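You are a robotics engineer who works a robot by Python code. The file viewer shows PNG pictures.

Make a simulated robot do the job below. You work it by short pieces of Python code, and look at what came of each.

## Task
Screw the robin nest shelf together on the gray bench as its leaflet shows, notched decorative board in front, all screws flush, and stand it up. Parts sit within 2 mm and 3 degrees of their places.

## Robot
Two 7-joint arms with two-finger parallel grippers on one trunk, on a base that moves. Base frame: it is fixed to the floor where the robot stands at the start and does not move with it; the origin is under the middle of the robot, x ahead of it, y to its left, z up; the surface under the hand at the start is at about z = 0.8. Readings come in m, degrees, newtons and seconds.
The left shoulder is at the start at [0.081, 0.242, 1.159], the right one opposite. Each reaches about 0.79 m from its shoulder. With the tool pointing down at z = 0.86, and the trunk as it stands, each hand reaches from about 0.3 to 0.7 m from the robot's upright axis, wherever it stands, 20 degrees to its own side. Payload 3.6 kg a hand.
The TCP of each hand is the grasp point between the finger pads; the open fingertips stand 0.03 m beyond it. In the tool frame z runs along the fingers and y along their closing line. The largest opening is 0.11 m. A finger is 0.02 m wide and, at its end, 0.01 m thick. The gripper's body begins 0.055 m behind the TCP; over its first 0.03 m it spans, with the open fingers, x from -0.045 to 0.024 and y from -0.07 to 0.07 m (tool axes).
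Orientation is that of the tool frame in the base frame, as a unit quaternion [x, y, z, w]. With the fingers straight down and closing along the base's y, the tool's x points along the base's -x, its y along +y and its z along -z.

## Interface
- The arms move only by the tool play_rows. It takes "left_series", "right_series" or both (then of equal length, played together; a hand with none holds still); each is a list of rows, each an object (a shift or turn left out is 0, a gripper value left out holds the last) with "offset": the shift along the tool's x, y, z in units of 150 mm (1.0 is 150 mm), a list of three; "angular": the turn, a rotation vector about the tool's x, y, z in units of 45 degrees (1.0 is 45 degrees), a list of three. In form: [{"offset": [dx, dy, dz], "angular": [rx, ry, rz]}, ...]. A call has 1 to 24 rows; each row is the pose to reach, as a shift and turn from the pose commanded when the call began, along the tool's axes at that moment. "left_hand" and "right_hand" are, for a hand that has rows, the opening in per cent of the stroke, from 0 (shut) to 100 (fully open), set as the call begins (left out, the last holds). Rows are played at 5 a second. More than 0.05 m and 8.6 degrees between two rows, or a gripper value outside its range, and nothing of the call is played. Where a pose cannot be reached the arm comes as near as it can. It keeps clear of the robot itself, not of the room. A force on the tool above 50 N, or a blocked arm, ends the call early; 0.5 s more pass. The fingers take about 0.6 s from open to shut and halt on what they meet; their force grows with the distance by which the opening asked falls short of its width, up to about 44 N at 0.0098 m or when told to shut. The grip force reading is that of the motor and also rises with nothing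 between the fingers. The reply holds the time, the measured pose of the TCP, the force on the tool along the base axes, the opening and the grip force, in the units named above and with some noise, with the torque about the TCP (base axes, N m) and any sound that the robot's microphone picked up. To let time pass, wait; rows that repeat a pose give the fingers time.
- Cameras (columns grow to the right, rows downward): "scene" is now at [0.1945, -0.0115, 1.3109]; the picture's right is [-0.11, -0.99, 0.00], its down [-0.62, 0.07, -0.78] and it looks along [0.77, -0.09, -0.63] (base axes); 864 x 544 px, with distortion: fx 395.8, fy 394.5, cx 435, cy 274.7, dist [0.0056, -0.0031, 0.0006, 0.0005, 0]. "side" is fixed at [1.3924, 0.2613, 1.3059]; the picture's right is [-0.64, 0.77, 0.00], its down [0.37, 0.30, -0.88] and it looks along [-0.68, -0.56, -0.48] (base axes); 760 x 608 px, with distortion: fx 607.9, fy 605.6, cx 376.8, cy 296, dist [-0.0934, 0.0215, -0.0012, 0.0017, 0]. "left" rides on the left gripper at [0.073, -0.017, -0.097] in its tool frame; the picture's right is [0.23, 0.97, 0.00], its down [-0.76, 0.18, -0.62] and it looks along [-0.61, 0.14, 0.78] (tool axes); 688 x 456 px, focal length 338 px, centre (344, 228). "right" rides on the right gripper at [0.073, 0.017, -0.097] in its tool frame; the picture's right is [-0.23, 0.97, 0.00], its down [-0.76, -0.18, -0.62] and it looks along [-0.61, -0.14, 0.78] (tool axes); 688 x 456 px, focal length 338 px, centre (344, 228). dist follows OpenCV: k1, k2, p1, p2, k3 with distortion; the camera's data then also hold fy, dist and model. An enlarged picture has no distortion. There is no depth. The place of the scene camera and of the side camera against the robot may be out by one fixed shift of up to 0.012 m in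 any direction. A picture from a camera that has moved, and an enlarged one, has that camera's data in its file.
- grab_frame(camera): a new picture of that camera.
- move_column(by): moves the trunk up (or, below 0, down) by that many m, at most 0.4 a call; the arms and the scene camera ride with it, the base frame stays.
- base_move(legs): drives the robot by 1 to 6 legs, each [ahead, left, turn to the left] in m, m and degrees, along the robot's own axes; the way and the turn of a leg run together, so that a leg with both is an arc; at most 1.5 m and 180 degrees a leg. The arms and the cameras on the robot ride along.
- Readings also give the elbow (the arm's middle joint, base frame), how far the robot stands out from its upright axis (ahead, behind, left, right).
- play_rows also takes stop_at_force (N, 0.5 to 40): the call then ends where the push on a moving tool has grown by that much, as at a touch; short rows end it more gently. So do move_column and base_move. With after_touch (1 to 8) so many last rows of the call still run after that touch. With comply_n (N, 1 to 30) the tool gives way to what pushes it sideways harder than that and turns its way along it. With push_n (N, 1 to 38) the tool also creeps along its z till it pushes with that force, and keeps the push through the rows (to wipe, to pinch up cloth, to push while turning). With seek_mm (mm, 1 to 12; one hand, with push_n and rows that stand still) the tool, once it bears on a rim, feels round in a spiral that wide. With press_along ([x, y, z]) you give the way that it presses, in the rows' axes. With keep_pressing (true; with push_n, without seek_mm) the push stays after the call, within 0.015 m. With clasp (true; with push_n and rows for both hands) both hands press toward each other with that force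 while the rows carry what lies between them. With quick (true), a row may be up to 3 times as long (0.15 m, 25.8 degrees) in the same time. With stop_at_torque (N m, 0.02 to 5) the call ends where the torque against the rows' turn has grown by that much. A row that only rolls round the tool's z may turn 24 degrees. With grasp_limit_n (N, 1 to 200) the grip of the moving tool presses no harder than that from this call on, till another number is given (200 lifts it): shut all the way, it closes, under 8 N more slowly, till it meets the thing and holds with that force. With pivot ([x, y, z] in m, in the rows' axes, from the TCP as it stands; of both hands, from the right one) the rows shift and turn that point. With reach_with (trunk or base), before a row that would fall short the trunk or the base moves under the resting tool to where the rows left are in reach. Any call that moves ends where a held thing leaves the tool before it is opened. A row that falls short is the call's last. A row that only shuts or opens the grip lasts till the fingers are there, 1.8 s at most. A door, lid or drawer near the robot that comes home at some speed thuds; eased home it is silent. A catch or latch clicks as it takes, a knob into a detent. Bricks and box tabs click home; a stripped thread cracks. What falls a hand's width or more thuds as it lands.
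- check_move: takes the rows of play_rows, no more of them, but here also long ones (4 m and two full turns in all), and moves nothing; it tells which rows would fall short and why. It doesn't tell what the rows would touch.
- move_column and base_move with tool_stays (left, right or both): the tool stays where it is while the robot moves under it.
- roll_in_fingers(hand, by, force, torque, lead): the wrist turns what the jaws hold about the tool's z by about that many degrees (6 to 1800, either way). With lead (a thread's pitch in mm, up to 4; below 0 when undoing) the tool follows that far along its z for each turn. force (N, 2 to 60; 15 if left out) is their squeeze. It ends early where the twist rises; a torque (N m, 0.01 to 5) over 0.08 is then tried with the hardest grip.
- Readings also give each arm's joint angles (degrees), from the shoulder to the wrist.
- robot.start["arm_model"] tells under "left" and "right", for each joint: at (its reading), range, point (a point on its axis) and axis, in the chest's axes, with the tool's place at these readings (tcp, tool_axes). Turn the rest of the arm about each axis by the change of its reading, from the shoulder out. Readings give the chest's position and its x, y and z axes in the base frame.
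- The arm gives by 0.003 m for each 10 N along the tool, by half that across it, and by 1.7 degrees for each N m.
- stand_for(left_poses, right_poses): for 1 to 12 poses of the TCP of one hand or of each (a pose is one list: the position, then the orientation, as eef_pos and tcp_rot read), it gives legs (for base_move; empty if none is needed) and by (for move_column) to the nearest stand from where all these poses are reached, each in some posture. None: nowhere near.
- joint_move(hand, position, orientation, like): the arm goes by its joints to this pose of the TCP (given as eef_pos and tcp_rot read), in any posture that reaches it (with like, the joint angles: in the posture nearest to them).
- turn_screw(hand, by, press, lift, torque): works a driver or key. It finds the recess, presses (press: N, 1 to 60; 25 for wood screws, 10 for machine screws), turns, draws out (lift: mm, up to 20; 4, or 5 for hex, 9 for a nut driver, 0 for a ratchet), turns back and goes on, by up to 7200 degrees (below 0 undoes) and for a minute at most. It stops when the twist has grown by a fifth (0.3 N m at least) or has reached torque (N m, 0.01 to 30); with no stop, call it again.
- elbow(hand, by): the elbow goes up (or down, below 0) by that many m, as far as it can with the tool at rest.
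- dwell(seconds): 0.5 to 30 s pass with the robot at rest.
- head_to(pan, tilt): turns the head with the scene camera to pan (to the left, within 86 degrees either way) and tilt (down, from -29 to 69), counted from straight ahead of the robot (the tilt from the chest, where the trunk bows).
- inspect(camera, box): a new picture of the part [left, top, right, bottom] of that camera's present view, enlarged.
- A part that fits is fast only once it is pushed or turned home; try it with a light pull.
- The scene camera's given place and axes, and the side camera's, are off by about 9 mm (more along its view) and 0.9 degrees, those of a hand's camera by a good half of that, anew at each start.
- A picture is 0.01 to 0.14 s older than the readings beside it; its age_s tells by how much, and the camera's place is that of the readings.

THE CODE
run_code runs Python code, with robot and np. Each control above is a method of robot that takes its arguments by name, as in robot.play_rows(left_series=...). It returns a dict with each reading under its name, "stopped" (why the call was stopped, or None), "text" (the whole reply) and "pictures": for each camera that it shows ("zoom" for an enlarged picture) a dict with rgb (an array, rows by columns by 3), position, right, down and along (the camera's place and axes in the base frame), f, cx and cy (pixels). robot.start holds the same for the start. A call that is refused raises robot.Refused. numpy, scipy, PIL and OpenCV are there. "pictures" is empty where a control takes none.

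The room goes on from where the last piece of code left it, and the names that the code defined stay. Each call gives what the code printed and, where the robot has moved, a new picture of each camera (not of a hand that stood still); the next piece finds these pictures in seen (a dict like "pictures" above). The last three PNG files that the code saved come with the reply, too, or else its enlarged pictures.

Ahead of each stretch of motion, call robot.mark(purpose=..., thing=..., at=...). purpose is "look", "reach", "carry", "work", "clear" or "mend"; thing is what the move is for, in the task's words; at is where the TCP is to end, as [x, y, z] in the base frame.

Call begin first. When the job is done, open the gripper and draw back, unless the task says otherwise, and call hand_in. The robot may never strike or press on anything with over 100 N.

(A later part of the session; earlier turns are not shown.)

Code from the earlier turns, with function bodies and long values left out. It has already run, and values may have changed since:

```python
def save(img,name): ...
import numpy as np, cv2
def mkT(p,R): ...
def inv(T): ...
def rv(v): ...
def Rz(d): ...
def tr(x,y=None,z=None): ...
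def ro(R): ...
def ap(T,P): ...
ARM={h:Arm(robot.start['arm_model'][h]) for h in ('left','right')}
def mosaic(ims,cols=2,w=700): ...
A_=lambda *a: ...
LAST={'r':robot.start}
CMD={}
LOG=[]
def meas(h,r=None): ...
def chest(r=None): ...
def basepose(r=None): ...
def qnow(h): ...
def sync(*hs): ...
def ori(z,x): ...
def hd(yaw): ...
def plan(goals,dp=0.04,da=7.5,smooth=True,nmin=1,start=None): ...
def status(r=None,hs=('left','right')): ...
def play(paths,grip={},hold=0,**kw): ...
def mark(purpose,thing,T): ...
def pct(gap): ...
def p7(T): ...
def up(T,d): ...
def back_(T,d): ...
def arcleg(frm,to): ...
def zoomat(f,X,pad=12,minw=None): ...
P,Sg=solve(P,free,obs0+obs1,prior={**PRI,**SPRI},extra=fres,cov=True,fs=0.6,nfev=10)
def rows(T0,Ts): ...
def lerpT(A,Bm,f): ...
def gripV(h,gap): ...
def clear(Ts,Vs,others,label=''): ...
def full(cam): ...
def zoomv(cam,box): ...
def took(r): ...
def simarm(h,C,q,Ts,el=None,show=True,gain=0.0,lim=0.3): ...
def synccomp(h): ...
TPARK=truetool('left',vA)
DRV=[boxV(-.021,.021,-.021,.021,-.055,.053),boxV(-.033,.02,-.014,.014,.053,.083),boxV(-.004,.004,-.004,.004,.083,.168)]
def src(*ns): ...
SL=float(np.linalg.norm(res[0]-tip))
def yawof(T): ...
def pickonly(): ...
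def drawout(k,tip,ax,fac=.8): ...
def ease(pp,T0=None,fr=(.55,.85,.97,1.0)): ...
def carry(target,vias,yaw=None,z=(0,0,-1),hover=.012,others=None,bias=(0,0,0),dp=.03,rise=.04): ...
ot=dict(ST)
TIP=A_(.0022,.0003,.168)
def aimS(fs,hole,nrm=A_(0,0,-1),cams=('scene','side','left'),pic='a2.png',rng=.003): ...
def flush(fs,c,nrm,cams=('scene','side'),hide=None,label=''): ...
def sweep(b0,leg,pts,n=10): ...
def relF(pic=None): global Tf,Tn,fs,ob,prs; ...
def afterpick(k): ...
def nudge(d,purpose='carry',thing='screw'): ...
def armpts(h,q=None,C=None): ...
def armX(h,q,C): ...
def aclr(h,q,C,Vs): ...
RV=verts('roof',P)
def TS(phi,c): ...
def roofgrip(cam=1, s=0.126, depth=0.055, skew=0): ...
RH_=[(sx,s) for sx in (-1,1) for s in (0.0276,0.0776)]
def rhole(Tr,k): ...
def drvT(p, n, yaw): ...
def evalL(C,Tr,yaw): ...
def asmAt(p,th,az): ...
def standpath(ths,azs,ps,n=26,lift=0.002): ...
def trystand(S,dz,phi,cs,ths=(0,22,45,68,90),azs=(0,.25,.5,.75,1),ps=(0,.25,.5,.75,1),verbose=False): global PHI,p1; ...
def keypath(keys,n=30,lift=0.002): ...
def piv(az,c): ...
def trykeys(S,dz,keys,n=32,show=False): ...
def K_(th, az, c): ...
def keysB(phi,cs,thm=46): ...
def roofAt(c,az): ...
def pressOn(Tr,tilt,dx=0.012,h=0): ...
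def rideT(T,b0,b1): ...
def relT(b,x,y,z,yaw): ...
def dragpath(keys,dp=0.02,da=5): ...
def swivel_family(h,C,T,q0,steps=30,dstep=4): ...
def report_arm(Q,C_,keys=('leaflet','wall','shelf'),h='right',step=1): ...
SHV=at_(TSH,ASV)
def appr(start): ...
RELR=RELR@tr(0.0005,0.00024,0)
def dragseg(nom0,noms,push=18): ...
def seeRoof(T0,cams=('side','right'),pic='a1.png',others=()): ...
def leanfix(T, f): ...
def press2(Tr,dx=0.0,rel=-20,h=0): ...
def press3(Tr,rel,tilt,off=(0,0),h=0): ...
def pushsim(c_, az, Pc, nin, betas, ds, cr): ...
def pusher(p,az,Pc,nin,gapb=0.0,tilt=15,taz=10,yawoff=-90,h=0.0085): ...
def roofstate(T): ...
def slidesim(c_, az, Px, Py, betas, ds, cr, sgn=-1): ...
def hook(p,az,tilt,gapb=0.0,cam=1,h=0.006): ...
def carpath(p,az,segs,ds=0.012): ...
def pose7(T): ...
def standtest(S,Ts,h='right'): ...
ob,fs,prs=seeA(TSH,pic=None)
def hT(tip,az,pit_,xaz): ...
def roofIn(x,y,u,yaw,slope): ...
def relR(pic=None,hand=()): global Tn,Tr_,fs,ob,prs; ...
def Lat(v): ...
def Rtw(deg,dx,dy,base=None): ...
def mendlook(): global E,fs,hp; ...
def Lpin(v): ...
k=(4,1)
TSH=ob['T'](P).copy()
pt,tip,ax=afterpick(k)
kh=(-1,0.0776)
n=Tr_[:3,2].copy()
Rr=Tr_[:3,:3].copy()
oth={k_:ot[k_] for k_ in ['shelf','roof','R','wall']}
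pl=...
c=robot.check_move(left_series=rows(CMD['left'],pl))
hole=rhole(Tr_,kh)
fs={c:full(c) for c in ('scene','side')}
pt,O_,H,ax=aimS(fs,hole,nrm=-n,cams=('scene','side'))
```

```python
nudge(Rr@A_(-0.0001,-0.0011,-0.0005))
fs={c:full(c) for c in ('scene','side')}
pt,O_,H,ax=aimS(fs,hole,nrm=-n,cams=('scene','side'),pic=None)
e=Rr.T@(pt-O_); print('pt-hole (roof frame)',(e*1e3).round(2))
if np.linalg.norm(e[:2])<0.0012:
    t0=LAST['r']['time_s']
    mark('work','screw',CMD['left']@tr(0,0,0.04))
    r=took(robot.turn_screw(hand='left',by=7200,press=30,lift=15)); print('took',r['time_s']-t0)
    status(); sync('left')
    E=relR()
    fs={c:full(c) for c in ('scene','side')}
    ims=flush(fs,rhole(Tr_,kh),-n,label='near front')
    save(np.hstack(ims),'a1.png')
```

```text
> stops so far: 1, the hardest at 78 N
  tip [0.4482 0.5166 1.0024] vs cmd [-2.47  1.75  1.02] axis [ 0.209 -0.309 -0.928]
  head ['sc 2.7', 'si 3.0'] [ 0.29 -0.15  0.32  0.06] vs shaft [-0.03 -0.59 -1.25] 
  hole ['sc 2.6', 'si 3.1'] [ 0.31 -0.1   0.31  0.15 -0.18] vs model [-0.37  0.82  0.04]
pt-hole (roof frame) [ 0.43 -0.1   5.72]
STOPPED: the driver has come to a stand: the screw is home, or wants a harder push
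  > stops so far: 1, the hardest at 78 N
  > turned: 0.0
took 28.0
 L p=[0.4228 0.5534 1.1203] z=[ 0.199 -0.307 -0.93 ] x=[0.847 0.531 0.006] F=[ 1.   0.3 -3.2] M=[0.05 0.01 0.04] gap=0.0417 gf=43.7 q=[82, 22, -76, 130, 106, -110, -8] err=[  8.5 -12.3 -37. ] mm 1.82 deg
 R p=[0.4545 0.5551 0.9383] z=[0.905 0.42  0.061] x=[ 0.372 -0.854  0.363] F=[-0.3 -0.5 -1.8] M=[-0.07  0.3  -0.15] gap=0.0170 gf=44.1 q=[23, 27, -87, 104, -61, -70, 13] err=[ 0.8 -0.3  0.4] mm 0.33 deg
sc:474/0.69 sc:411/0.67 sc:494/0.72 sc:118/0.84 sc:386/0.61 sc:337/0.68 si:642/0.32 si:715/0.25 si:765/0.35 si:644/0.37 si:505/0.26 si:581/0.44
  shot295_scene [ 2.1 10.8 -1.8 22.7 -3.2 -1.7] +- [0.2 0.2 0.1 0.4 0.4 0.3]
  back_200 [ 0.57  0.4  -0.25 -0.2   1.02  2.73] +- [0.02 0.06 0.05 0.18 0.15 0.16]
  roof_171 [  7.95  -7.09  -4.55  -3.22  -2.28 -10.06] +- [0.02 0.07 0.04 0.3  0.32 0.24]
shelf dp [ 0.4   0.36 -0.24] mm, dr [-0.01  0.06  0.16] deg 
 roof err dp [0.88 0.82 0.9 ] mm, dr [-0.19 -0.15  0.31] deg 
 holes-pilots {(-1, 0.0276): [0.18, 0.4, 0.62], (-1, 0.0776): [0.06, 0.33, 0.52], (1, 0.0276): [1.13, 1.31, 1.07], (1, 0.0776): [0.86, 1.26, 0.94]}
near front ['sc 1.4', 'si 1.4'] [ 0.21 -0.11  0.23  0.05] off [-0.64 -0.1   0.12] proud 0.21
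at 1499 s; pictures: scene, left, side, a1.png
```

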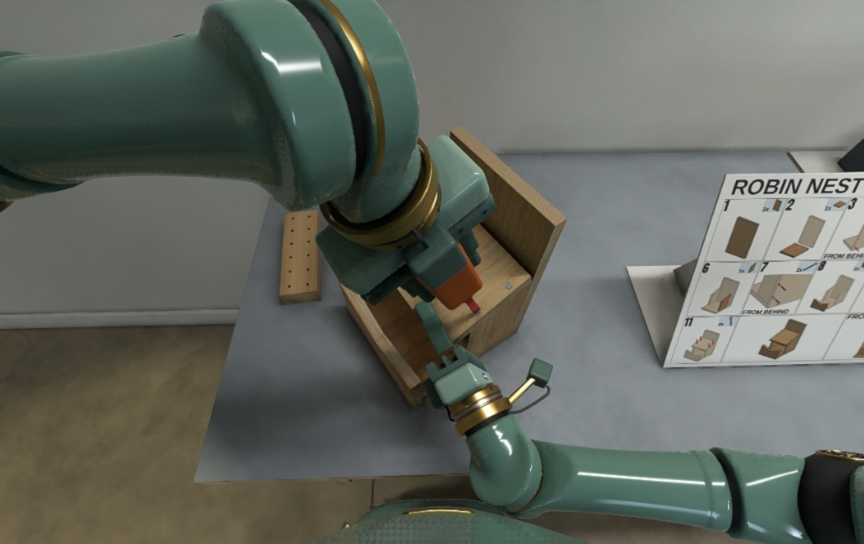

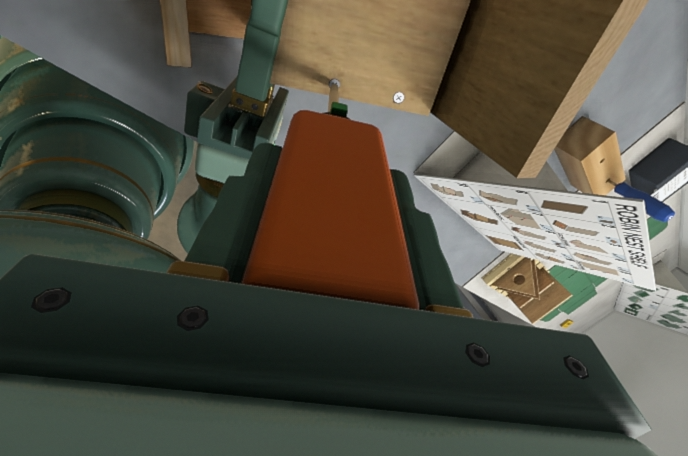

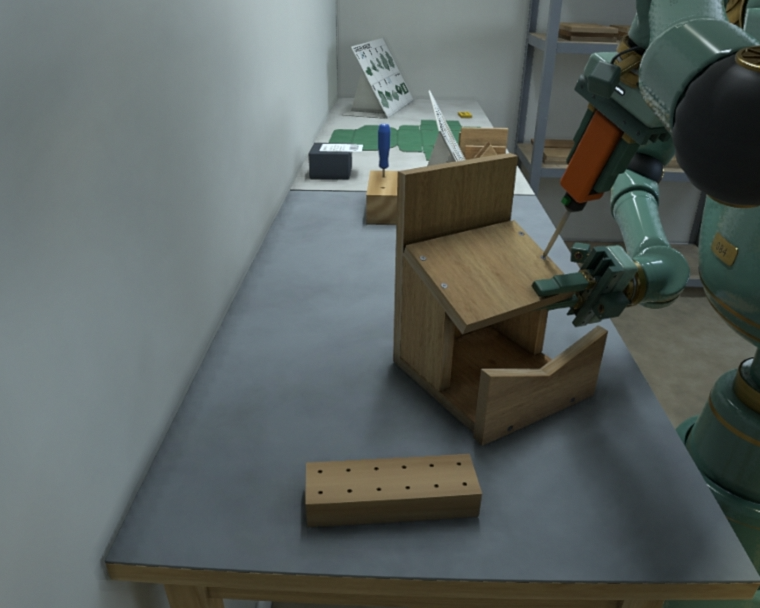

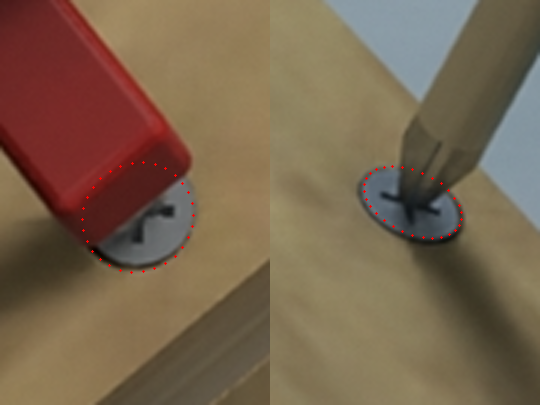

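```python
status()
L0=CMD['left']
n=(TSH@RELR)[:3,2]
w=[back_(L0,h) for h in (0.003,0.010,0.022,0.038)]+[tr(*(Rr@A_(0.004,0.002,0)))@back_(L0,0.05)]
print([ap(T,TIP).round(3).tolist() for T in w])
print(robot.check_move(left_series=rows(L0,w))['text'][:300])
mark('clear','screw',w[-1])
play({'left':w})
status()
E=relR()
n=Tr_[:3,2].copy(); Rr=Tr_[:3,:3].copy()
fs={c:full(c) for c in ('scene','side')}
ims=flush(fs,rhole(Tr_,(-1,0.0776)),-n,label='near front')+flush(fs,rhole(Tr_,(-1,0.0276)),-n,label='near rear')
f=full('left')
save(np.hstack(ims),'a1.png')
save(zoomat(f,np.array([rhole(Tr_,(-1,0.0776)),rhole(Tr_,(-1,0.0276))]),8)['rgb'],'a2.png')
```

```text
L p=[0.4228 0.5534 1.1203] z=[ 0.199 -0.307 -0.93 ] x=[0.847 0.531 0.006] F=[ 1.   0.3 -3.2] M=[0.05 0.01 0.04] gap=0.0417 gf=43.7 q=[82, 22, -76, 130, 106, -110, -8] err=[0. 0. 0.] mm 0.00 deg
 R p=[0.4545 0.5551 0.9383] z=[0.905 0.42  0.061] x=[ 0.372 -0.854  0.363] F=[-0.3 -0.5 -1.8] M=[-0.07  0.3  -0.15] gap=0.0170 gf=44.1 q=[23, 27, -87, 104, -61, -70, 13] err=[ 0.8 -0.3  0.4] mm 0.33 deg
[[0.458, 0.504, 0.967], [0.456, 0.506, 0.973], [0.454, 0.509, 0.985], [0.451, 0.514, 0.999], [0.451, 0.522, 1.01]]
every row is in reach
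  > stops so far: 1, the hardest at 78 N
 L p=[0.4153 0.571  1.1663] z=[ 0.196 -0.308 -0.931] x=[0.849 0.529 0.004] F=[-0.4 -0.7 -3.7] M=[0.04 0.01 0.01] gap=0.0417 gf=43.7 q=[90, 25, -73, 133, 116, -110, -6] err=[ 0.2 -1.5  0.2] mm 0.20 deg
 R p=[0.4545 0.5551 0.9383] z=[0.905 0.42  0.061] x=[ 0.372 -0.854  0.363] F=[ 0.1 -0.6 -1.3] M=[-0.09  0.34 -0.17] gap=0.0170 gf=43.4 q=[23, 27, -87, 104, -61, -70, 13] err=[ 0.8 -0.3  0.4] mm 0.33 deg
sc:545/0.28 sc:429/0.21 sc:590/0.32 sc:189/0.31 sc:462/0.44 sc:417/0.35 si:625/0.29 si:699/0.25 si:760/0.40 si:628/0.34 si:489/0.25 si:581/0.44
  shot296_scene [0.8 0.3 0.  1.3 0.4 0.3] +- [0.2 0.2 0.1 0.3 0.3 0.2]
  back_201 [ 0.55  0.51 -0.08 -0.38 -0.04  3.68] +- [0.02 0.06 0.05 0.18 0.15 0.15]
  roof_171 [  7.84  -7.33  -4.7   -3.42  -2.24 -10.81] +- [0.02 0.07 0.04 0.3  0.32 0.24]
shelf dp [ 0.52  0.44 -0.09] mm, dr [-0.02 -0.    0.21] deg 
 roof err dp [0.59 0.68 0.53] mm, dr [-0.15 -0.06  0.24] deg 
 holes-pilots {(-1, 0.0276): [-0.07, 0.36, 0.38], (-1, 0.0776): [-0.13, 0.3, 0.32], (1, 0.0276): [0.88, 1.07, 0.58], (1, 0.0776): [0.67, 1.02, 0.48]}
near front ['sc 1.7', 'si 1.6'] [-0.02  0.01 -0.02 -0.  ] off [-0.39 -0.37  0.25] proud 0.20
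near rear ['sc 1.8', 'si 1.5'] [ 0.03 -0.03  0.04  0.01] off [ 0.1  -0.21  0.2 ] proud 0.10
at 1500 s; pictures: scene, left, side, a1.png, a2.png
```

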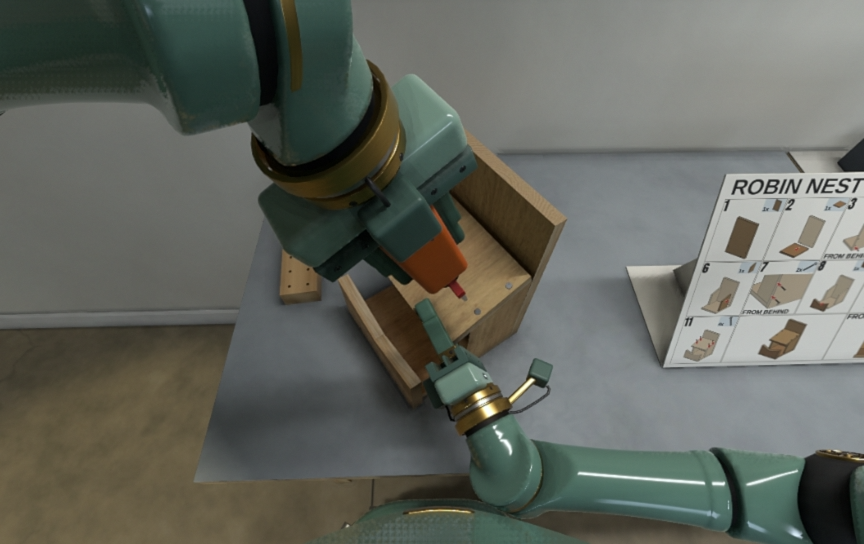

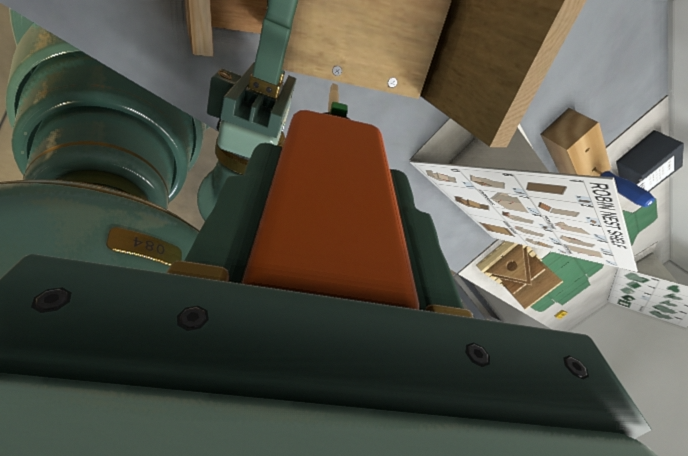

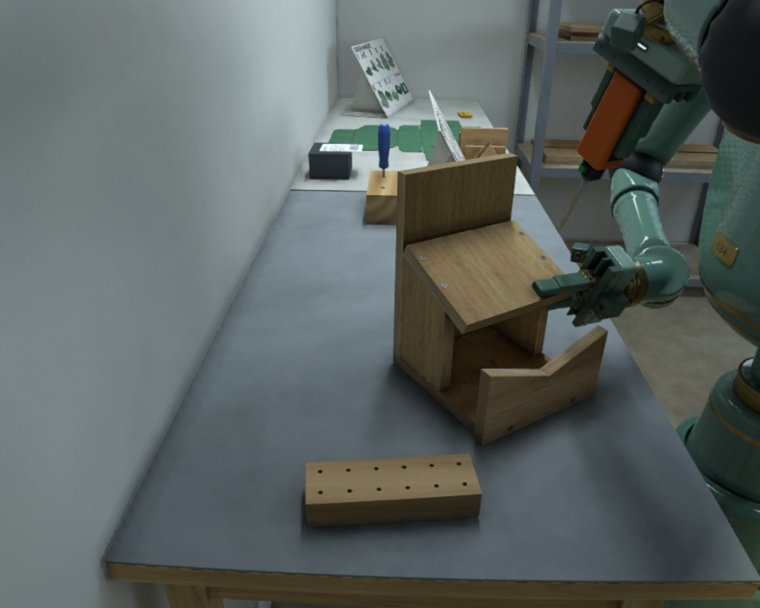

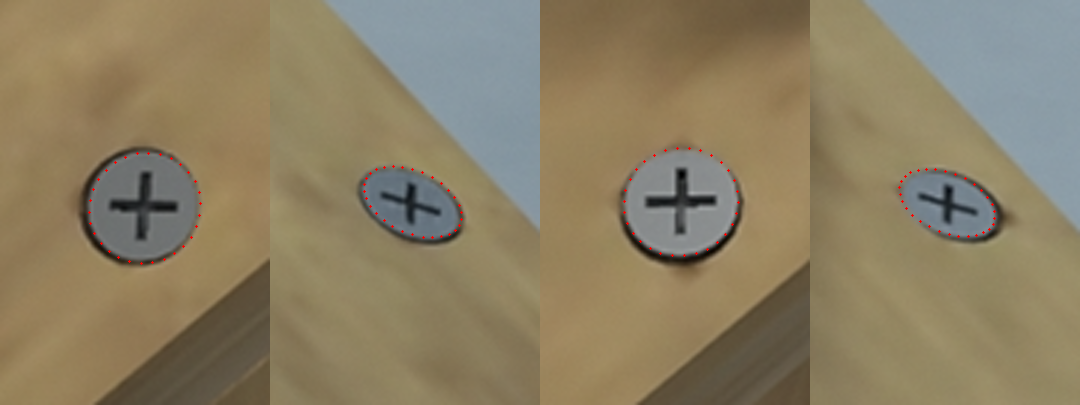

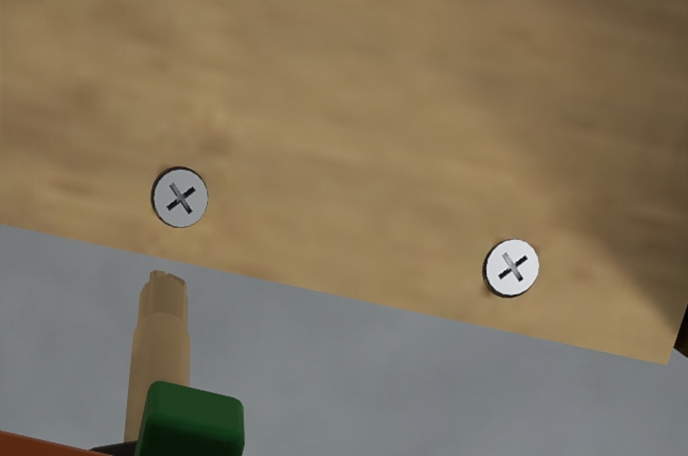

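```python
a=zoomv('scene',[664,170,864,375]); save(a['rgb'],'a1.png')
print(TPARK)
for nme in ['standtest','chestAt','arcleg','ride','sweep','rideT','bodyV','cylclear','iksols','jmove','evalL','armX','floorpt']:
    try: src(nme)
    except Exception as e: print(nme,e)
for k_ in ['leaflet','dblk','sdriver','blk','bench']:
    print(k_,[ (np.min(v,0).round(3).tolist(),np.max(v,0).round(3).tolist()) for v in ot[k_]])
```

```text
[[ 0.972   0.2347  0.0105  0.692 ]
 [ 0.2347 -0.9721  0.0035 -0.0741]
 [ 0.0111 -0.0009 -0.9999  0.972 ]
 [ 0.      0.      0.      1.    ]]
standtest (S, Ts, h='right') | robot .stand_for () bmap0 h '_poses' + Ts T L0 for =>T pose7 rideT T, S basepose (0) (3) (1) app << END =>T bmap1 dict_merge1 (1) =>r | isinstance r dict (2) if_false r 'text' [] RET r RET 

chestAt (x, y, a, dz=0) | min dz 0.217 (2) =>d tr x, y 0 (3) ro Rz a (1) (1) @ tr 0.061 0.277 d * - 0.0 1.1615 dz + (3) @ ro Ry 9.87 45.4 d * - (1) (1) @ RET

arcleg (frm, to) | Rz frm 2 [] unary_negative (1) None 2 bslice2 None 2 bslice2 T2 [] np .array to None 2 [:] (1) np .array frm None 2 [:] (1) - @ =>d, to 2 [] frm 2 [] - =>a np .radians a (1) =>th | abs th (1) 1e-06 bool(<) if_false 1 >> th 2 / np .sin th 2 / (1) / =>k Rz a unary_negative 2 / (1) None 2 bslice2 None 2 bslice2 T2 [] d @ k * =>v float v 0 [] (1) float v 1 [] (1) float a (1) L3 RET

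ride (fn, **kw) | CMD h bmap0 for =>h, h meas h (1) map_add2 << END =>m0 =>h took fn () bmap0 kw dict_merge1 (1) (1) =>r | CMD for =>h meas h (1) inv m0, h [] (1) @ CMD h [] @ CMD h []= << END | r RET 

sweep (b0, leg, pts, n=10) | L0 =>out | np .linspace 0 1 n 1 + (3) for =>f_ | leg 2 [] f_ * =>a np .radians a (1) =>th abs th (1) 1e-06 bool(<) if_false 1 >> np .sin th 2 / (1) th 2 / / =>k_ | Rz b0 2 [] a 2 / + (1) None 2 bslice2 None 2 bslice2 T2 [] np .array leg None 2 [:] (1) @ f_ * k_ * =>d | tr b0 0 [] d 0 [] + b0 1 [] d 1 [] + 0 (3) ro Rz b0 2 [] a + (1) (1) @ inv tr b0 0 [] b0 1 [] 0 (3) ro Rz b0 2 [] (1) (1) @ (1) @ =>Tn | out .append Tn A_ b0 0 [] d 0 [] + b0 1 [] d 1 [] + b0 2 [] a + (3) T2 (1) ; << | END | out RET

rideT (T, b0, b1) | tr b1 0 [] b1 1 [] 0 (3) ro Rz b1 2 [] (1) (1) @ inv tr b0 0 [] b0 1 [] 0 (3) ro Rz b0 2 [] (1) (1) @ (1) @ T @ RET

bodyV (C, bx) | ap C boxV -0.15 0.15 -0.17 0.17 -0.33 0.1 (6) (2) ap tr bx 0 [] bx 1 [] 0 (3) boxV -0.11 0.11 -0.11 0.11 0.4 C (2, 3) [] 0.3 - (6) (2) L2 RET

cylclear (bx, Vs, r=0.1) | np .vstack Vs V L0 for =>V samp V 9 (2) app << END =>V (1) =>X np .hypot X None None bslice2 0 T2 [] bx 0 [] - X None None bslice2 1 T2 [] bx 1 [] - (2) .min (0) r - RET 

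iksols (h, C, T, n=60, seed=0) | ARM h [] =>A np .random .RandomState seed (1) =>rs L0 =>S inv C (1) =>Ci | range n (1) for =>k | np .r_ rs .uniform 0 130 (2) rs .uniform 10 70 (2) rs .uniform -130 -20 (2) rs .uniform 40 130 (2) rs .uniform -160 160 3 (3) T5 [] =>q0, A .ik Ci, T @ q0 50 6 ('it', 'margin') (4) un2 =>q =>e | e 0.001 bool(<) if_true << all q T1 <c> make_function set_function_attribute8 S (0) (1) if_true << S .append q (1) ; << | END | S RET {| return_generator ; .0 for =>s np .abs q s - (1) .max (0) 18 > yield_value0 ; << END return_const1 | (3) reraise1}

jmove (h, T, like) | p7 T (1) =>p took robot .joint_move h, p None 3 [:] p 3 None [:] like x L0 for =>x float x (1) app << END =>x ('hand', 'position', 'orientation', 'like') (4) (1) =>r, T .copy (0) CMD h []= r RET 

evalL (C, Tr, yaw) | L0 =>res | tipT HD (3, 1) [] A_ 0 0 0.02 (3) + 30 (2) =>g0 | ARM 'left' [] .ik inv C (1) g0 @ qL0 40 4 ('it', 'margin') (4) un2 =>q0, e | RH_ for =>k | Tr :3 2 T2 [] =>n | tipT HD (3, 1) [] A_ -0.03 -0.03 0.2 (3) + 30 (2) drvT rhole Tr, k (2) 0.09 n * + n, yaw (3) drvT rhole Tr, k (2) n, yaw (3) L3 =>w_ | plan 'left' w_ bmap1 0.04 'left' g0 bmap1 ('dp', 'start') (3) 'left' [] =>pp | quicksim 'left' C, q0 pp (4) un3 =>Q, em =>mg | armpts 'left' Q -1 [] C (3) un2 =>Pp, Ax | res .append round em 1000 * (1) round mg (1) round np .linalg .norm Pp 5 [] Pp 1 [] - (1) 2 (2) T3 (1) ; << | END | round e 1000 * (1) res Q -1 [] .round (0) T3 RET

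armX (h, q, C) | armpts h, q C (3) un2 =>Pp, Ax Pp 5 [] 0.065 Ax 5 [] * - =>B_ | np .linspace 0 1 9 (3) None None bslice2 None T2 [] =>s | np .r_ Pp 1 [] 0.4 0.6 s * + Pp 3 [] Pp 1 [] - * + Pp 3 [] s None None 2 bslice3 [] Pp 4 [] Pp 3 [] - * + Pp 4 [] s, B_ Pp 4 [] - * + B_, s None None 4 bslice3 [] Pp 5 [] B_ - * + T4 [] RET

floorpt (f, uv) | camT f P (2) =>Tc_, Tc_ :3 :3 T2 [] A_ uv 0 [] f 'cx' [] - f 'f' [] / uv 1 [] f 'cy' [] - f 'f' [] / 1 (3) @ =>d | Tc_ :3 3 T2 [] d, Tc_ (2, 3) [] * d 2 [] / - .round 2 (1) RET

leaflet [([0.438, -0.215, 0.8], [0.636, 0.205, 1.064])]
dblk [([0.658, -0.213, 0.798], [0.73, -0.022, 0.868])]
sdriver [([0.678, -0.177, 0.86], [0.708, -0.147, 1.02])]
blk [([0.56, 0.748, 0.798], [0.747, 0.834, 0.842])]
bench [([0.293, -0.253, 0.768], [0.942, 0.888, 0.798])]
at 1500 s; pictures: a1.png
```

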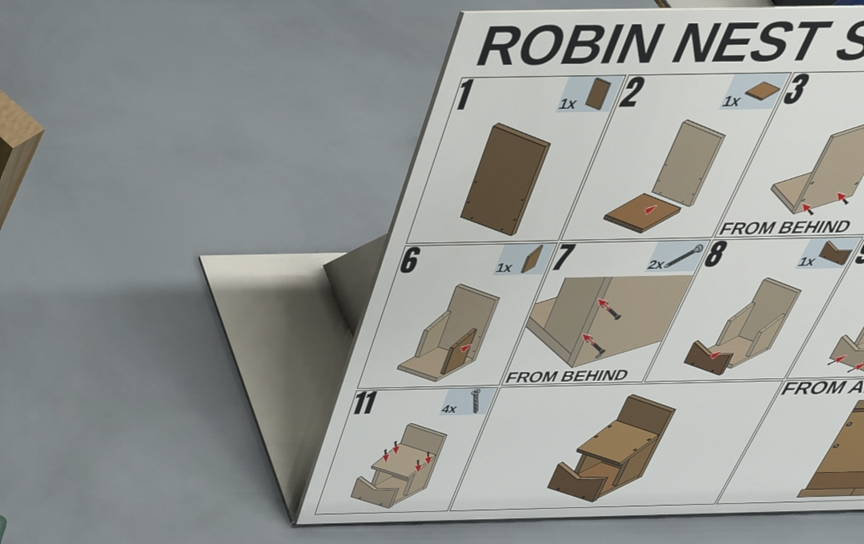

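```python
for i,r in enumerate(LOG[:70]):
    T=meas('left',r)
    if np.linalg.norm(T[:2,3]-TPARK[:2,3])<0.06:
        print(i,round(r['time_s']),T[:3,3].round(4),'yaw',round(yawof(T),1),'gap',r['left_finger_gap'],np.round(r['left_joint angles']).astype(int).tolist(),np.round(r['left_wrist_force'],1),r.get('head pan, tilt'),(r.get('stopped') or '')[:40])
TR=meas('right')
print('R in roof frame',(inv(Tr_)@TR).round(3))
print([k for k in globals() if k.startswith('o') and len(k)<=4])
print(np.array(DRV).round(4).reshape(len(DRV),-1,3).min(1),np.array(DRV).round(4).reshape(len(DRV),-1,3).max(1))
```

```text
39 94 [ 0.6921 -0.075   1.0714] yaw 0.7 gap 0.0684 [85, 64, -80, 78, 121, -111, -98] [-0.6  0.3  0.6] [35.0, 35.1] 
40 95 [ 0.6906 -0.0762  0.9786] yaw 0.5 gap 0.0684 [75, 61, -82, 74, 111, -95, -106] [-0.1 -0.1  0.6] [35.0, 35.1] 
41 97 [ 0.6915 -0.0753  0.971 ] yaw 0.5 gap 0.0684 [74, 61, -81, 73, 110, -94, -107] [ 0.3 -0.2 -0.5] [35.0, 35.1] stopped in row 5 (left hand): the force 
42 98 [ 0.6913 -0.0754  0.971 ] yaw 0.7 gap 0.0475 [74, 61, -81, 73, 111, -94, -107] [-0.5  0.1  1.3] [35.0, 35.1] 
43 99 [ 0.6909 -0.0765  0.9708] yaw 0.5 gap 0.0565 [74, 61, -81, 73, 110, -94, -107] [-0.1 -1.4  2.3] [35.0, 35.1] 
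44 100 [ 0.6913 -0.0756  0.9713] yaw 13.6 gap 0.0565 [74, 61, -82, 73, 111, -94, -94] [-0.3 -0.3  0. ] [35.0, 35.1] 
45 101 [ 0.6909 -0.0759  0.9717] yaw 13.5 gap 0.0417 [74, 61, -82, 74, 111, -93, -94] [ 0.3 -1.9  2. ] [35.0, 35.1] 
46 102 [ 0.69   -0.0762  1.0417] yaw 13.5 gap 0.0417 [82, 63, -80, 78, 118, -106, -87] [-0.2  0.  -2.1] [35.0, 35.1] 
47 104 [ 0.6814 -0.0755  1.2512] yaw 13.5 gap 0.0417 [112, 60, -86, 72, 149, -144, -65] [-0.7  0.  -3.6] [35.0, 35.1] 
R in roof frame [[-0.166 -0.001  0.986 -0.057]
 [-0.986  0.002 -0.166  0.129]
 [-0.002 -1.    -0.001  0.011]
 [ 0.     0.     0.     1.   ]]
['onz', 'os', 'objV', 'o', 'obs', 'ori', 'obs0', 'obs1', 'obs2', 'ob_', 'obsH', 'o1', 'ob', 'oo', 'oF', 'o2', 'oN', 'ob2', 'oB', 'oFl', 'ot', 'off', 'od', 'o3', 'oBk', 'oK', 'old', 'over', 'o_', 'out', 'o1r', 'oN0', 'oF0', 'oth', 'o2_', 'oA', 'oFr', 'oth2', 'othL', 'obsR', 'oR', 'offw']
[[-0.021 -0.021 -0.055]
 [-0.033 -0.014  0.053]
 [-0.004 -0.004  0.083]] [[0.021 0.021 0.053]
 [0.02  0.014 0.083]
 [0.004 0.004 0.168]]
at 1500 s; pictures: none, as the robot has not moved
```

```python
Tn=ob['T'](P)
Dsh=Tn@inv(mkT(A_(0.566,0.4853,0.7977),ro(Rz(34.35))[:3,:3])) 
ot['shelf']=[ap(Dsh,v) for v in SHV]; ot['roof']=[ap(Tr_,RV)]
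synccomp('right'); R0=meas('right')
def Rout(d,yaw,up_=0):
    # slide back by d along the fingers, swinging about the fingertips round the roof's normal
    piv=ap(R0,A_(0,0,0.03))
    return tr(*(-R0[:3,2]*d+A_(0,0,up_)))@tr(*piv)@ro(rv(n*np.radians(yaw)))@tr(*(-piv))@R0
b0=basepose(); S=A_(0.02,-0.22,-32)
for yawE in (15,22,30):
    w=[Rout(0,0),Rout(0,0),Rout(0.008,1),Rout(0.022,yawE*0.2),Rout(0.042,yawE*0.45),Rout(0.064,yawE*0.7),Rout(0.088,yawE)]
    print(yawE,robot.check_move(right_series=rows(CMD['right'],w))['text'][:200])
    clear(w,gripV('right',0.036),{k_:ot[k_] for k_ in ['shelf','roof','leaflet']})
    q,out=simarm('right',chest(),qnow('right'),w)
    print(w[-1][:3,3].round(3),w[-1][:3,2].round(2))
```

```text
15 every row is in reach
clear  7 {'shelf': '8@0', 'roof': '7@4', 'leaflet': '208@6'}
R err 0.000 end [25, 43, -97, 117, -67, -62, 14] min [23, 27, -97, 104, -67, -70, 13] max [25, 43, -87, 117, -61, -62, 14] elbow [0.22 0.12 1.05] wrist [0.23 0.39 0.94]
[0.379 0.512 0.936] [ 0.78  0.63 -0.04]
22 every row is in reach
clear  7 {'shelf': '8@0', 'roof': '7@4', 'leaflet': '194@6'}
R err 0.000 end [30, 46, -100, 119, -68, -54, 14] min [23, 27, -100, 104, -68, -70, 12] max [30, 46, -87, 119, -61, -54, 14] elbow [0.24 0.11 1.07] wrist [0.25 0.37 0.95]
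[0.381 0.509 0.937] [ 0.7   0.71 -0.08]
30 every row is in reach
clear  7 {'shelf': '7@3', 'roof': '7@3', 'leaflet': '179@6'}
R err 0.000 end [36, 49, -102, 121, -70, -44, 15] min [23, 27, -102, 104, -70, -70, 12] max [36, 49, -87, 121, -61, -44, 15] elbow [0.26 0.1  1.09] wrist [0.27 0.36 0.96]
[0.384 0.507 0.939] [ 0.6   0.79 -0.13]
at 1500 s; pictures: scene, side
```

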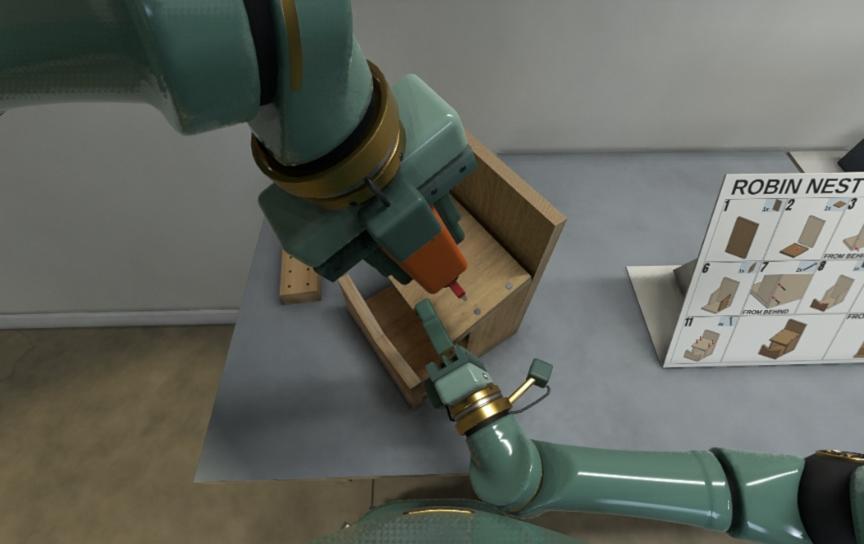

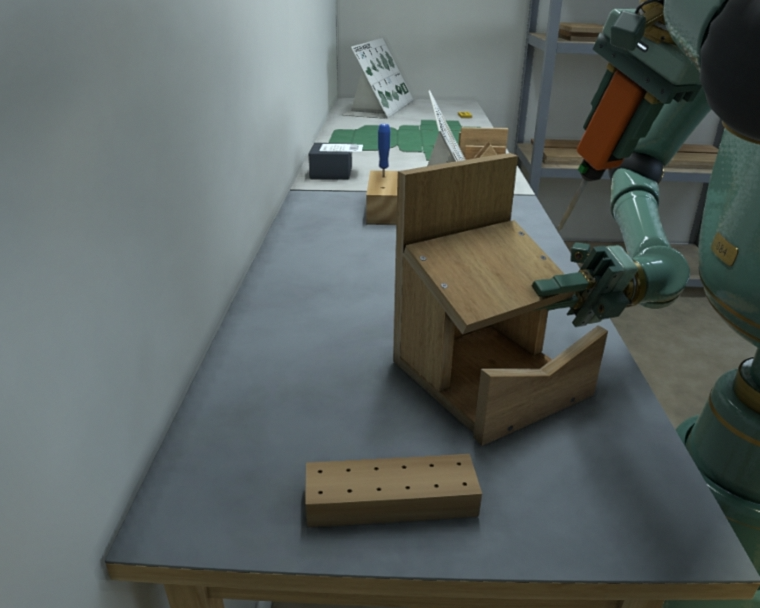

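```python
print(ARM['left'].rng.round(0).T)
w=[Rout(0,0),Rout(0,0),Rout(0.008,1),Rout(0.022,4.4),Rout(0.042,10),Rout(0.064,15.5),Rout(0.088,22)]
Rend=tr(-0.02,-0.065,0.025)@Rout(0.10,26)
pR=w+ease(plan({'right':[Rend]},dp=0.03,start={'right':w[-1]})['right'],w[-1])
print(robot.check_move(right_series=rows(CMD['right'],pR))['text'][:200])
clear(pR,gripV('right',0.036),{k_:ot[k_] for k_ in ['shelf','roof','leaflet']})
qR,outR=simarm('right',chest(),qnow('right'),pR)
Tab=mkT(A_(0.690,-0.075,1.265),ori(A_(0,0,-1),hd(0.5)))
print('above block in base frame',(inv(tr(S[0],S[1],0)@ro(Rz(S[2])))@Tab)[:3,3])
for (bx,by,bz,yw) in [(0.36,0.22,1.265,32),(0.38,0.30,1.265,32),(0.40,0.36,1.27,32)]:
    Lt=tr(b0[0],b0[1],0)@ro(Rz(b0[2]))@mkT(A_(bx,by,bz),ori(A_(0,0,-1),hd(yw)))
    pL=ease(plan({'left':[tr(0.01,0.05,0.04)@CMD['left'],Lt]},dp=0.04)['left'])
    print((bx,by,bz),len(pL),robot.check_move(left_series=rows(CMD['left'],pL))['text'][:200])
    qL,outL=simarm('left',chest(),qnow('left'),pL)
    leg=arcleg(b0,S); sw=sweep(b0,leg,None,20)
    clear([T@Lt for T,_ in sw],gripV('left',0.042)+DRV,{k_:ot[k_] for k_ in ['shelf','roof','leaflet','wall']},'L drive')
    CS=rideT(chest(),b0,S); LS=rideT(Lt,b0,S)
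    p2=plan({'left':[Tab,up(Tab,-0.2),up(Tab,-0.293)]},dp=0.04,start={'left':LS})['left']
    q2,o2=simarm('left',CS,qL,p2)
    clear(p2,gripV('left',0.042)+DRV,{k_:ot[k_] for k_ in ['leaflet','sdriver','wall']},'L reach')
    print(report_arm([o[0] for o in o2],CS,('leaflet','sdriver','wall'),'left'))
clear([T@Rend for T,_ in sw],gripV('right',0.036),{k_:ot[k_] for k_ in ['shelf','roof','leaflet','bench']},'R drive')
print([b.round(2).tolist() for _,b in sw[::2]], leg)
```

```text
[[ -66.  -23. -147.    2. -164. -164. -172.]
 [ 170.  147.  147.  144.  164.  164.  172.]]
every row is in reach
clear  13 {'shelf': '8@0', 'roof': '7@4', 'leaflet': '171@12'}
R err 0.000 end [32, 63, -104, 128, -81, -49, 25] min [23, 27, -104, 104, -81, -70, 12] max [32, 63, -87, 128, -61, -49, 25] elbow [0.21 0.05 1.13] wrist [0.23 0.3  0.98]
above block in base frame [0.4914 0.478  1.265 ]
(0.36, 0.22, 1.265) 9 every row is in reach
L err 0.000 end [127, 53, -96, 119, 160, -122, -39] min [93, 31, -96, 119, 123, -127, -39] max [127, 53, -67, 134, 160, -110, -10] elbow [0.32 1.03 1.4 ] wrist [0.46 0.78 1.46]
clear L drive 21 {'shelf': '14@7', 'roof': '107@6', 'leaflet': '77@11', 'wall': '323@10'}
L err 0.000 end [86, 61, -102, 72, 116, -84, -112] min [86, 56, -107, 69, 116, -133, -112] max [130, 65, -99, 115, 159, -84, -45] elbow [0.47 0.09 1.25] wrist [ 0.69 -0.07  1.16]
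clear L reach 15 {'leaflet': '34@14', 'sdriver': '14@14', 'wall': '153@7'}
{'leaflet': 82, 'sdriver': 98, 'wall': 147}
(0.38, 0.3, 1.265) 11 every row is in reach
L err 0.000 end [131, 62, -103, 113, 160, -128, -51] min [93, 31, -103, 113, 123, -132, -51] max [131, 62, -67, 134, 161, -110, -10] elbow [0.28 1.06 1.38] wrist [0.48 0.86 1.46]
clear L drive 21 {'shelf': '14@8', 'roof': '106@7', 'leaflet': '45@13', 'wall': '281@11'}
L err 0.000 end [87, 61, -102, 72, 117, -84, -113] min [87, 59, -108, 70, 117, -133, -113] max [132, 65, -102, 107, 158, -84, -58] elbow [0.47 0.09 1.26] wrist [ 0.69 -0.07  1.16]
clear L reach 13 {'leaflet': '33@2', 'sdriver': '14@12', 'wall': '153@5'}
{'leaflet': 82, 'sdriver': 98, 'wall': 147}
(0.4, 0.36, 1.27) 13 every row is in reach
L err 0.000 end [135, 66, -108, 105, 159, -132, -61] min [93, 31, -108, 105, 123, -136, -61] max [135, 66, -66, 134, 161, -110, -10] elbow [0.27 1.07 1.38] wrist [0.5  0.92 1.46]
clear L drive 21 {'shelf': '20@8', 'roof': '110@8', 'leaflet': '40@14', 'wall': '242@12'}
L err 0.000 end [87, 61, -104, 72, 117, -83, -113] min [87, 58, -110, 67, 117, -133, -113] max [134, 65, -103, 97, 157, -83, -68] elbow [0.47 0.09 1.26] wrist [ 0.69 -0.07  1.16]
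clear L reach 12 {'leaflet': '34@11', 'sdriver': '14@11', 'wall': '153@4'}
{'leaflet': 83, 'sdriver': 98, 'wall': 147}
clear R drive 21 {'shelf': '83@0', 'roof': '83@0', 'leaflet': '111@5', 'bench': '105@2'}
[[0.1, 0.56, -0.3], [0.11, 0.48, -3.47], [0.12, 0.4, -6.64], [0.12, 0.32, -9.81], [0.12, 0.24, -12.98], [0.11, 0.16, -16.15], [0.1, 0.09, -19.32], [0.09, 0.01, -22.49], [0.07, -0.07, -25.66], [0.05, -0.15, -28.83], [0.02, -0.22, -32.0]] [0.14509457740930248, -0.7798207931919854, -31.699999999999996]
at 1500 s; pictures: scene, side
```

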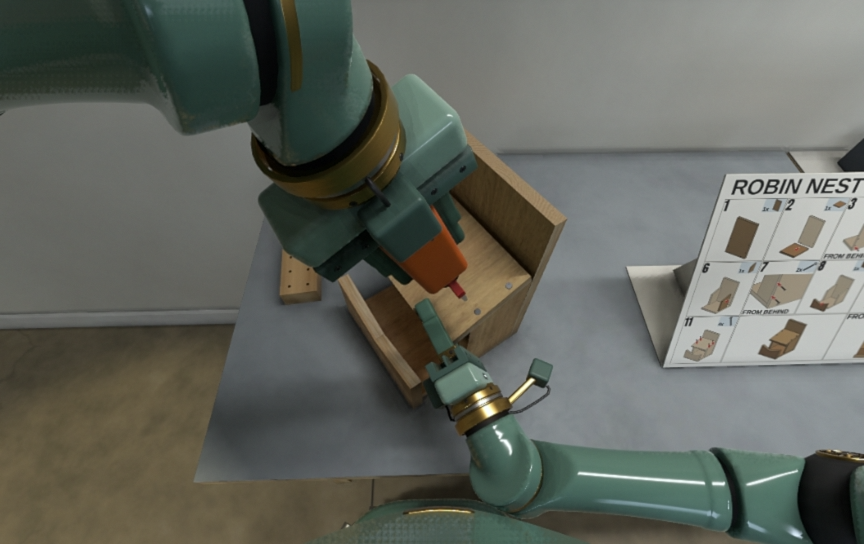

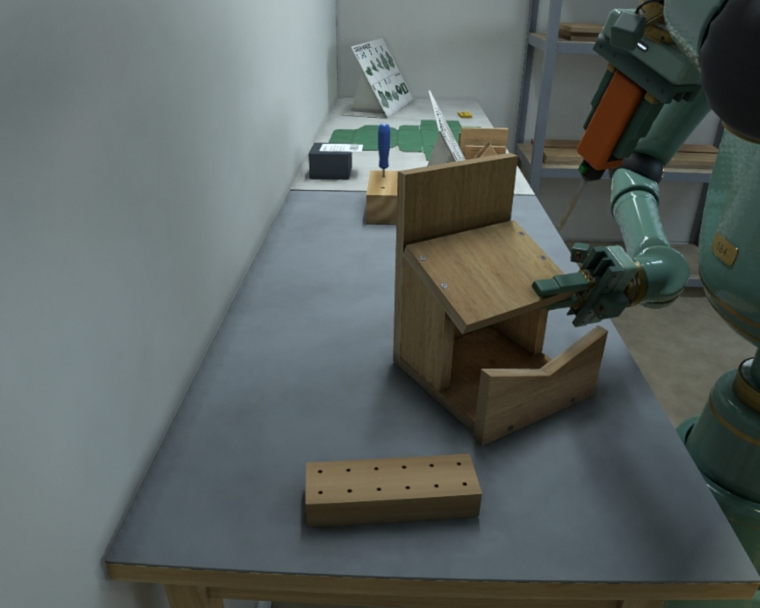

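```python
Lt=tr(b0[0],b0[1],0)@ro(Rz(b0[2]))@mkT(A_(0.36,0.32,1.215),ori(A_(0,0,-1),hd(32)))
pL=ease(plan({'left':[tr(0.012,0.06,0.025)@CMD['left'],Lt]},dp=0.04)['left'])
print(len(pL),len(pR),robot.check_move(left_series=rows(CMD['left'],pL))['text'][:200])
qL,outL=simarm('left',chest(),qnow('left'),pL)
ot['R']=[ap(meas('right'),v) for v in gripV('right',0.036)]
clear(pL,gripV('left',0.042)+DRV,{k_:ot[k_] for k_ in ['shelf','roof','R']},'L out')
M1=A_(0.02,0.05,b0[2])
legs=[arcleg(b0,M1),arcleg(M1,S)]
sw1=sweep(b0,legs[0],None,20); sw2=[(T@sw1[-1][0],b) for T,b in sweep(M1,legs[1],None,12)]
sw=sw1+sw2
clear([T@Lt for T,_ in sw],gripV('left',0.042)+DRV,{k_:ot[k_] for k_ in ['shelf','roof','leaflet','wall']},'L drive')
clear([T@Rend for T,_ in sw],gripV('right',0.036),{k_:ot[k_] for k_ in ['shelf','roof','leaflet','bench']},'R drive')
CS=rideT(chest(),b0,S); LS=rideT(Lt,b0,S); print(LS[:3,3],legs)
via=mkT(A_(0.575,-0.10,1.262),ori(A_(0.12,0,-1),hd(0.5)))
Tab=mkT(A_(0.690,-0.075,1.25),ori(A_(0,0,-1),hd(0.5)))
p2=plan({'left':[via,Tab,up(Tab,-0.2)]},dp=0.04,start={'left':LS})['left']
q2,o2=simarm('left',CS,qL,p2)
clear(p2,gripV('left',0.042)+DRV,{k_:ot[k_] for k_ in ['leaflet','sdriver','wall']},'L reach')
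```

```text
11 13 every row is in reach
L err 0.000 end [113, 71, -87, 121, 154, -131, -48] min [91, 32, -87, 121, 121, -132, -48] max [113, 71, -66, 136, 154, -110, -11] elbow [0.27 1.08 1.33] wrist [0.46 0.88 1.41]
clear L out 11 {'shelf': '95@0', 'roof': '76@0', 'R': '50@0'}
clear L drive 34 {'shelf': '82@10', 'roof': '94@15', 'leaflet': '69@32', 'wall': '347@32'}
clear R drive 34 {'shelf': '83@0', 'roof': '83@0', 'leaflet': '145@9', 'bench': '105@0'}
[ 0.4949 -0.1394  1.215 ] [[-0.07388747038965952, -0.5097689292386038, 0.0], [0.07606780417352253, -0.2626825089076099, -31.699999999999996]]
L err 0.000 end [90, 65, -92, 77, 121, -101, -104] min [90, 60, -95, 70, 121, -138, -104] max [123, 71, -90, 116, 156, -101, -50] elbow [0.46 0.1  1.27] wrist [ 0.69 -0.07  1.24]
clear L reach 11 {'leaflet': '32@2', 'sdriver': '40@10', 'wall': '153@5'}
at 1500 s; pictures: scene, side
```

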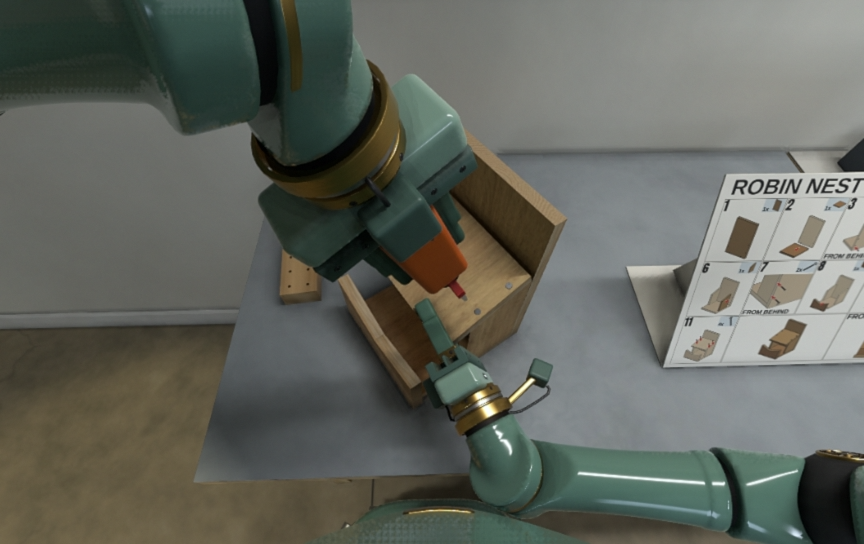

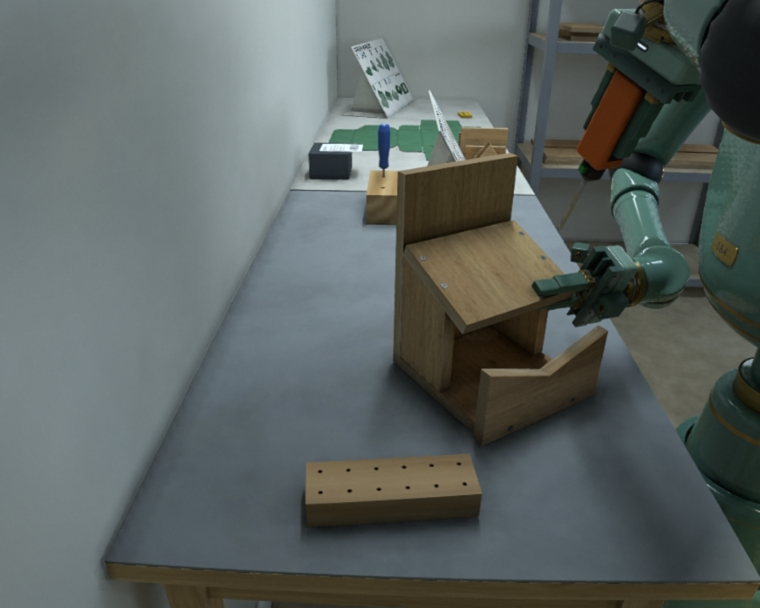

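```python
pR2=[pR[0]]+pR
pL2=[lerpT(CMD['left'],pL[0],0.4)]+pL
pL2=pL2+[pL2[-1]]*(len(pR2)-len(pL2))
mark('clear','roof',pR2[-1])
play({'left':pL2,'right':pR2},grip={'right':pct(0.036)})
status()
E=relR()
n=Tr_[:3,2].copy(); Rr=Tr_[:3,:3].copy()
fs={c:full(c) for c in ('scene','side')}
ims=[]
for kk in RH_: ims+=flush(fs,rhole(Tr_,kk),-n,label=str(kk))
save(np.vstack([np.hstack(ims[:4]),np.hstack(ims[4:])]),'a1.png')
```

```text
> stops so far: 1, the hardest at 78 N
 L p=[0.4607 0.8767 1.2144] z=[-0.004  0.002 -1.   ] x=[ 0.851  0.525 -0.003] F=[ 0.9  1.5 -2.9] M=[0.   0.   0.01] gap=0.0417 gf=43.5 q=[100, 70, -73, 121, 158, -139, -41] err=[ 2.5 -0.8 -0.6] mm 0.26 deg
 R p=[0.3504 0.44   0.9618] z=[ 0.661  0.742 -0.108] x=[ 0.725 -0.595  0.348] F=[-0.1 -0.1 -0.1] M=[ 0.01 -0.01  0.  ] gap=0.0363 gf=0.0 q=[31, 63, -103, 129, -80, -50, 24] err=[-1.2  1.9 -0.4] mm 0.92 deg
sc:662/0.26 sc:526/0.22 sc:727/0.28 sc:285/0.35 sc:582/0.39 sc:557/0.32 si:659/0.30 si:726/0.26 si:771/0.42 si:627/0.36 si:530/0.29 si:580/0.47
  shot298_scene [ 1.2  0.3  0.1  1.3 -0.3  0.7] +- [0.2 0.1 0.1 0.3 0.3 0.2]
  back_202 [ 0.42  0.55 -0.03 -0.38 -0.21  2.33] +- [0.02 0.06 0.05 0.17 0.15 0.15]
  roof_171 [  7.76  -7.32  -4.71  -3.17  -1.54 -13.52] +- [0.02 0.06 0.04 0.29 0.28 0.21]
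shelf dp [ 0.43  0.48 -0.03] mm, dr [-0.02 -0.01  0.13] deg 
 roof err dp [0.43 0.67 0.41] mm, dr [-0.11 -0.    0.18] deg 
 holes-pilots {(-1, 0.0276): [-0.21, 0.43, 0.36], (-1, 0.0776): [-0.21, 0.37, 0.34], (1, 0.0276): [0.75, 0.96, 0.39], (1, 0.0776): [0.59, 0.91, 0.33]}
(-1, 0.0276) ['sc 1.8', 'si 1.4'] [ 0.02 -0.02  0.03  0.01] off [ 0.04 -0.18  0.39] proud 0.30
(-1, 0.0776) ['sc 1.7', 'si 1.6'] [-0.02  0.01 -0.02 -0.  ] off [-0.33 -0.44  0.24] proud 0.15
(1, 0.0276) ['sc 1.4', 'si 1.9'] [-0.07  0.06 -0.08 -0.04] off [ 0.14 -0.76  0.04] proud -0.22
(1, 0.0776) ['sc 1.4', 'si 2.2'] [-0.11  0.06 -0.12 -0.05] off [ 0.1  -0.57  0.15] proud -0.06
at 1503 s; pictures: scene, right, left, side, a1.png
```

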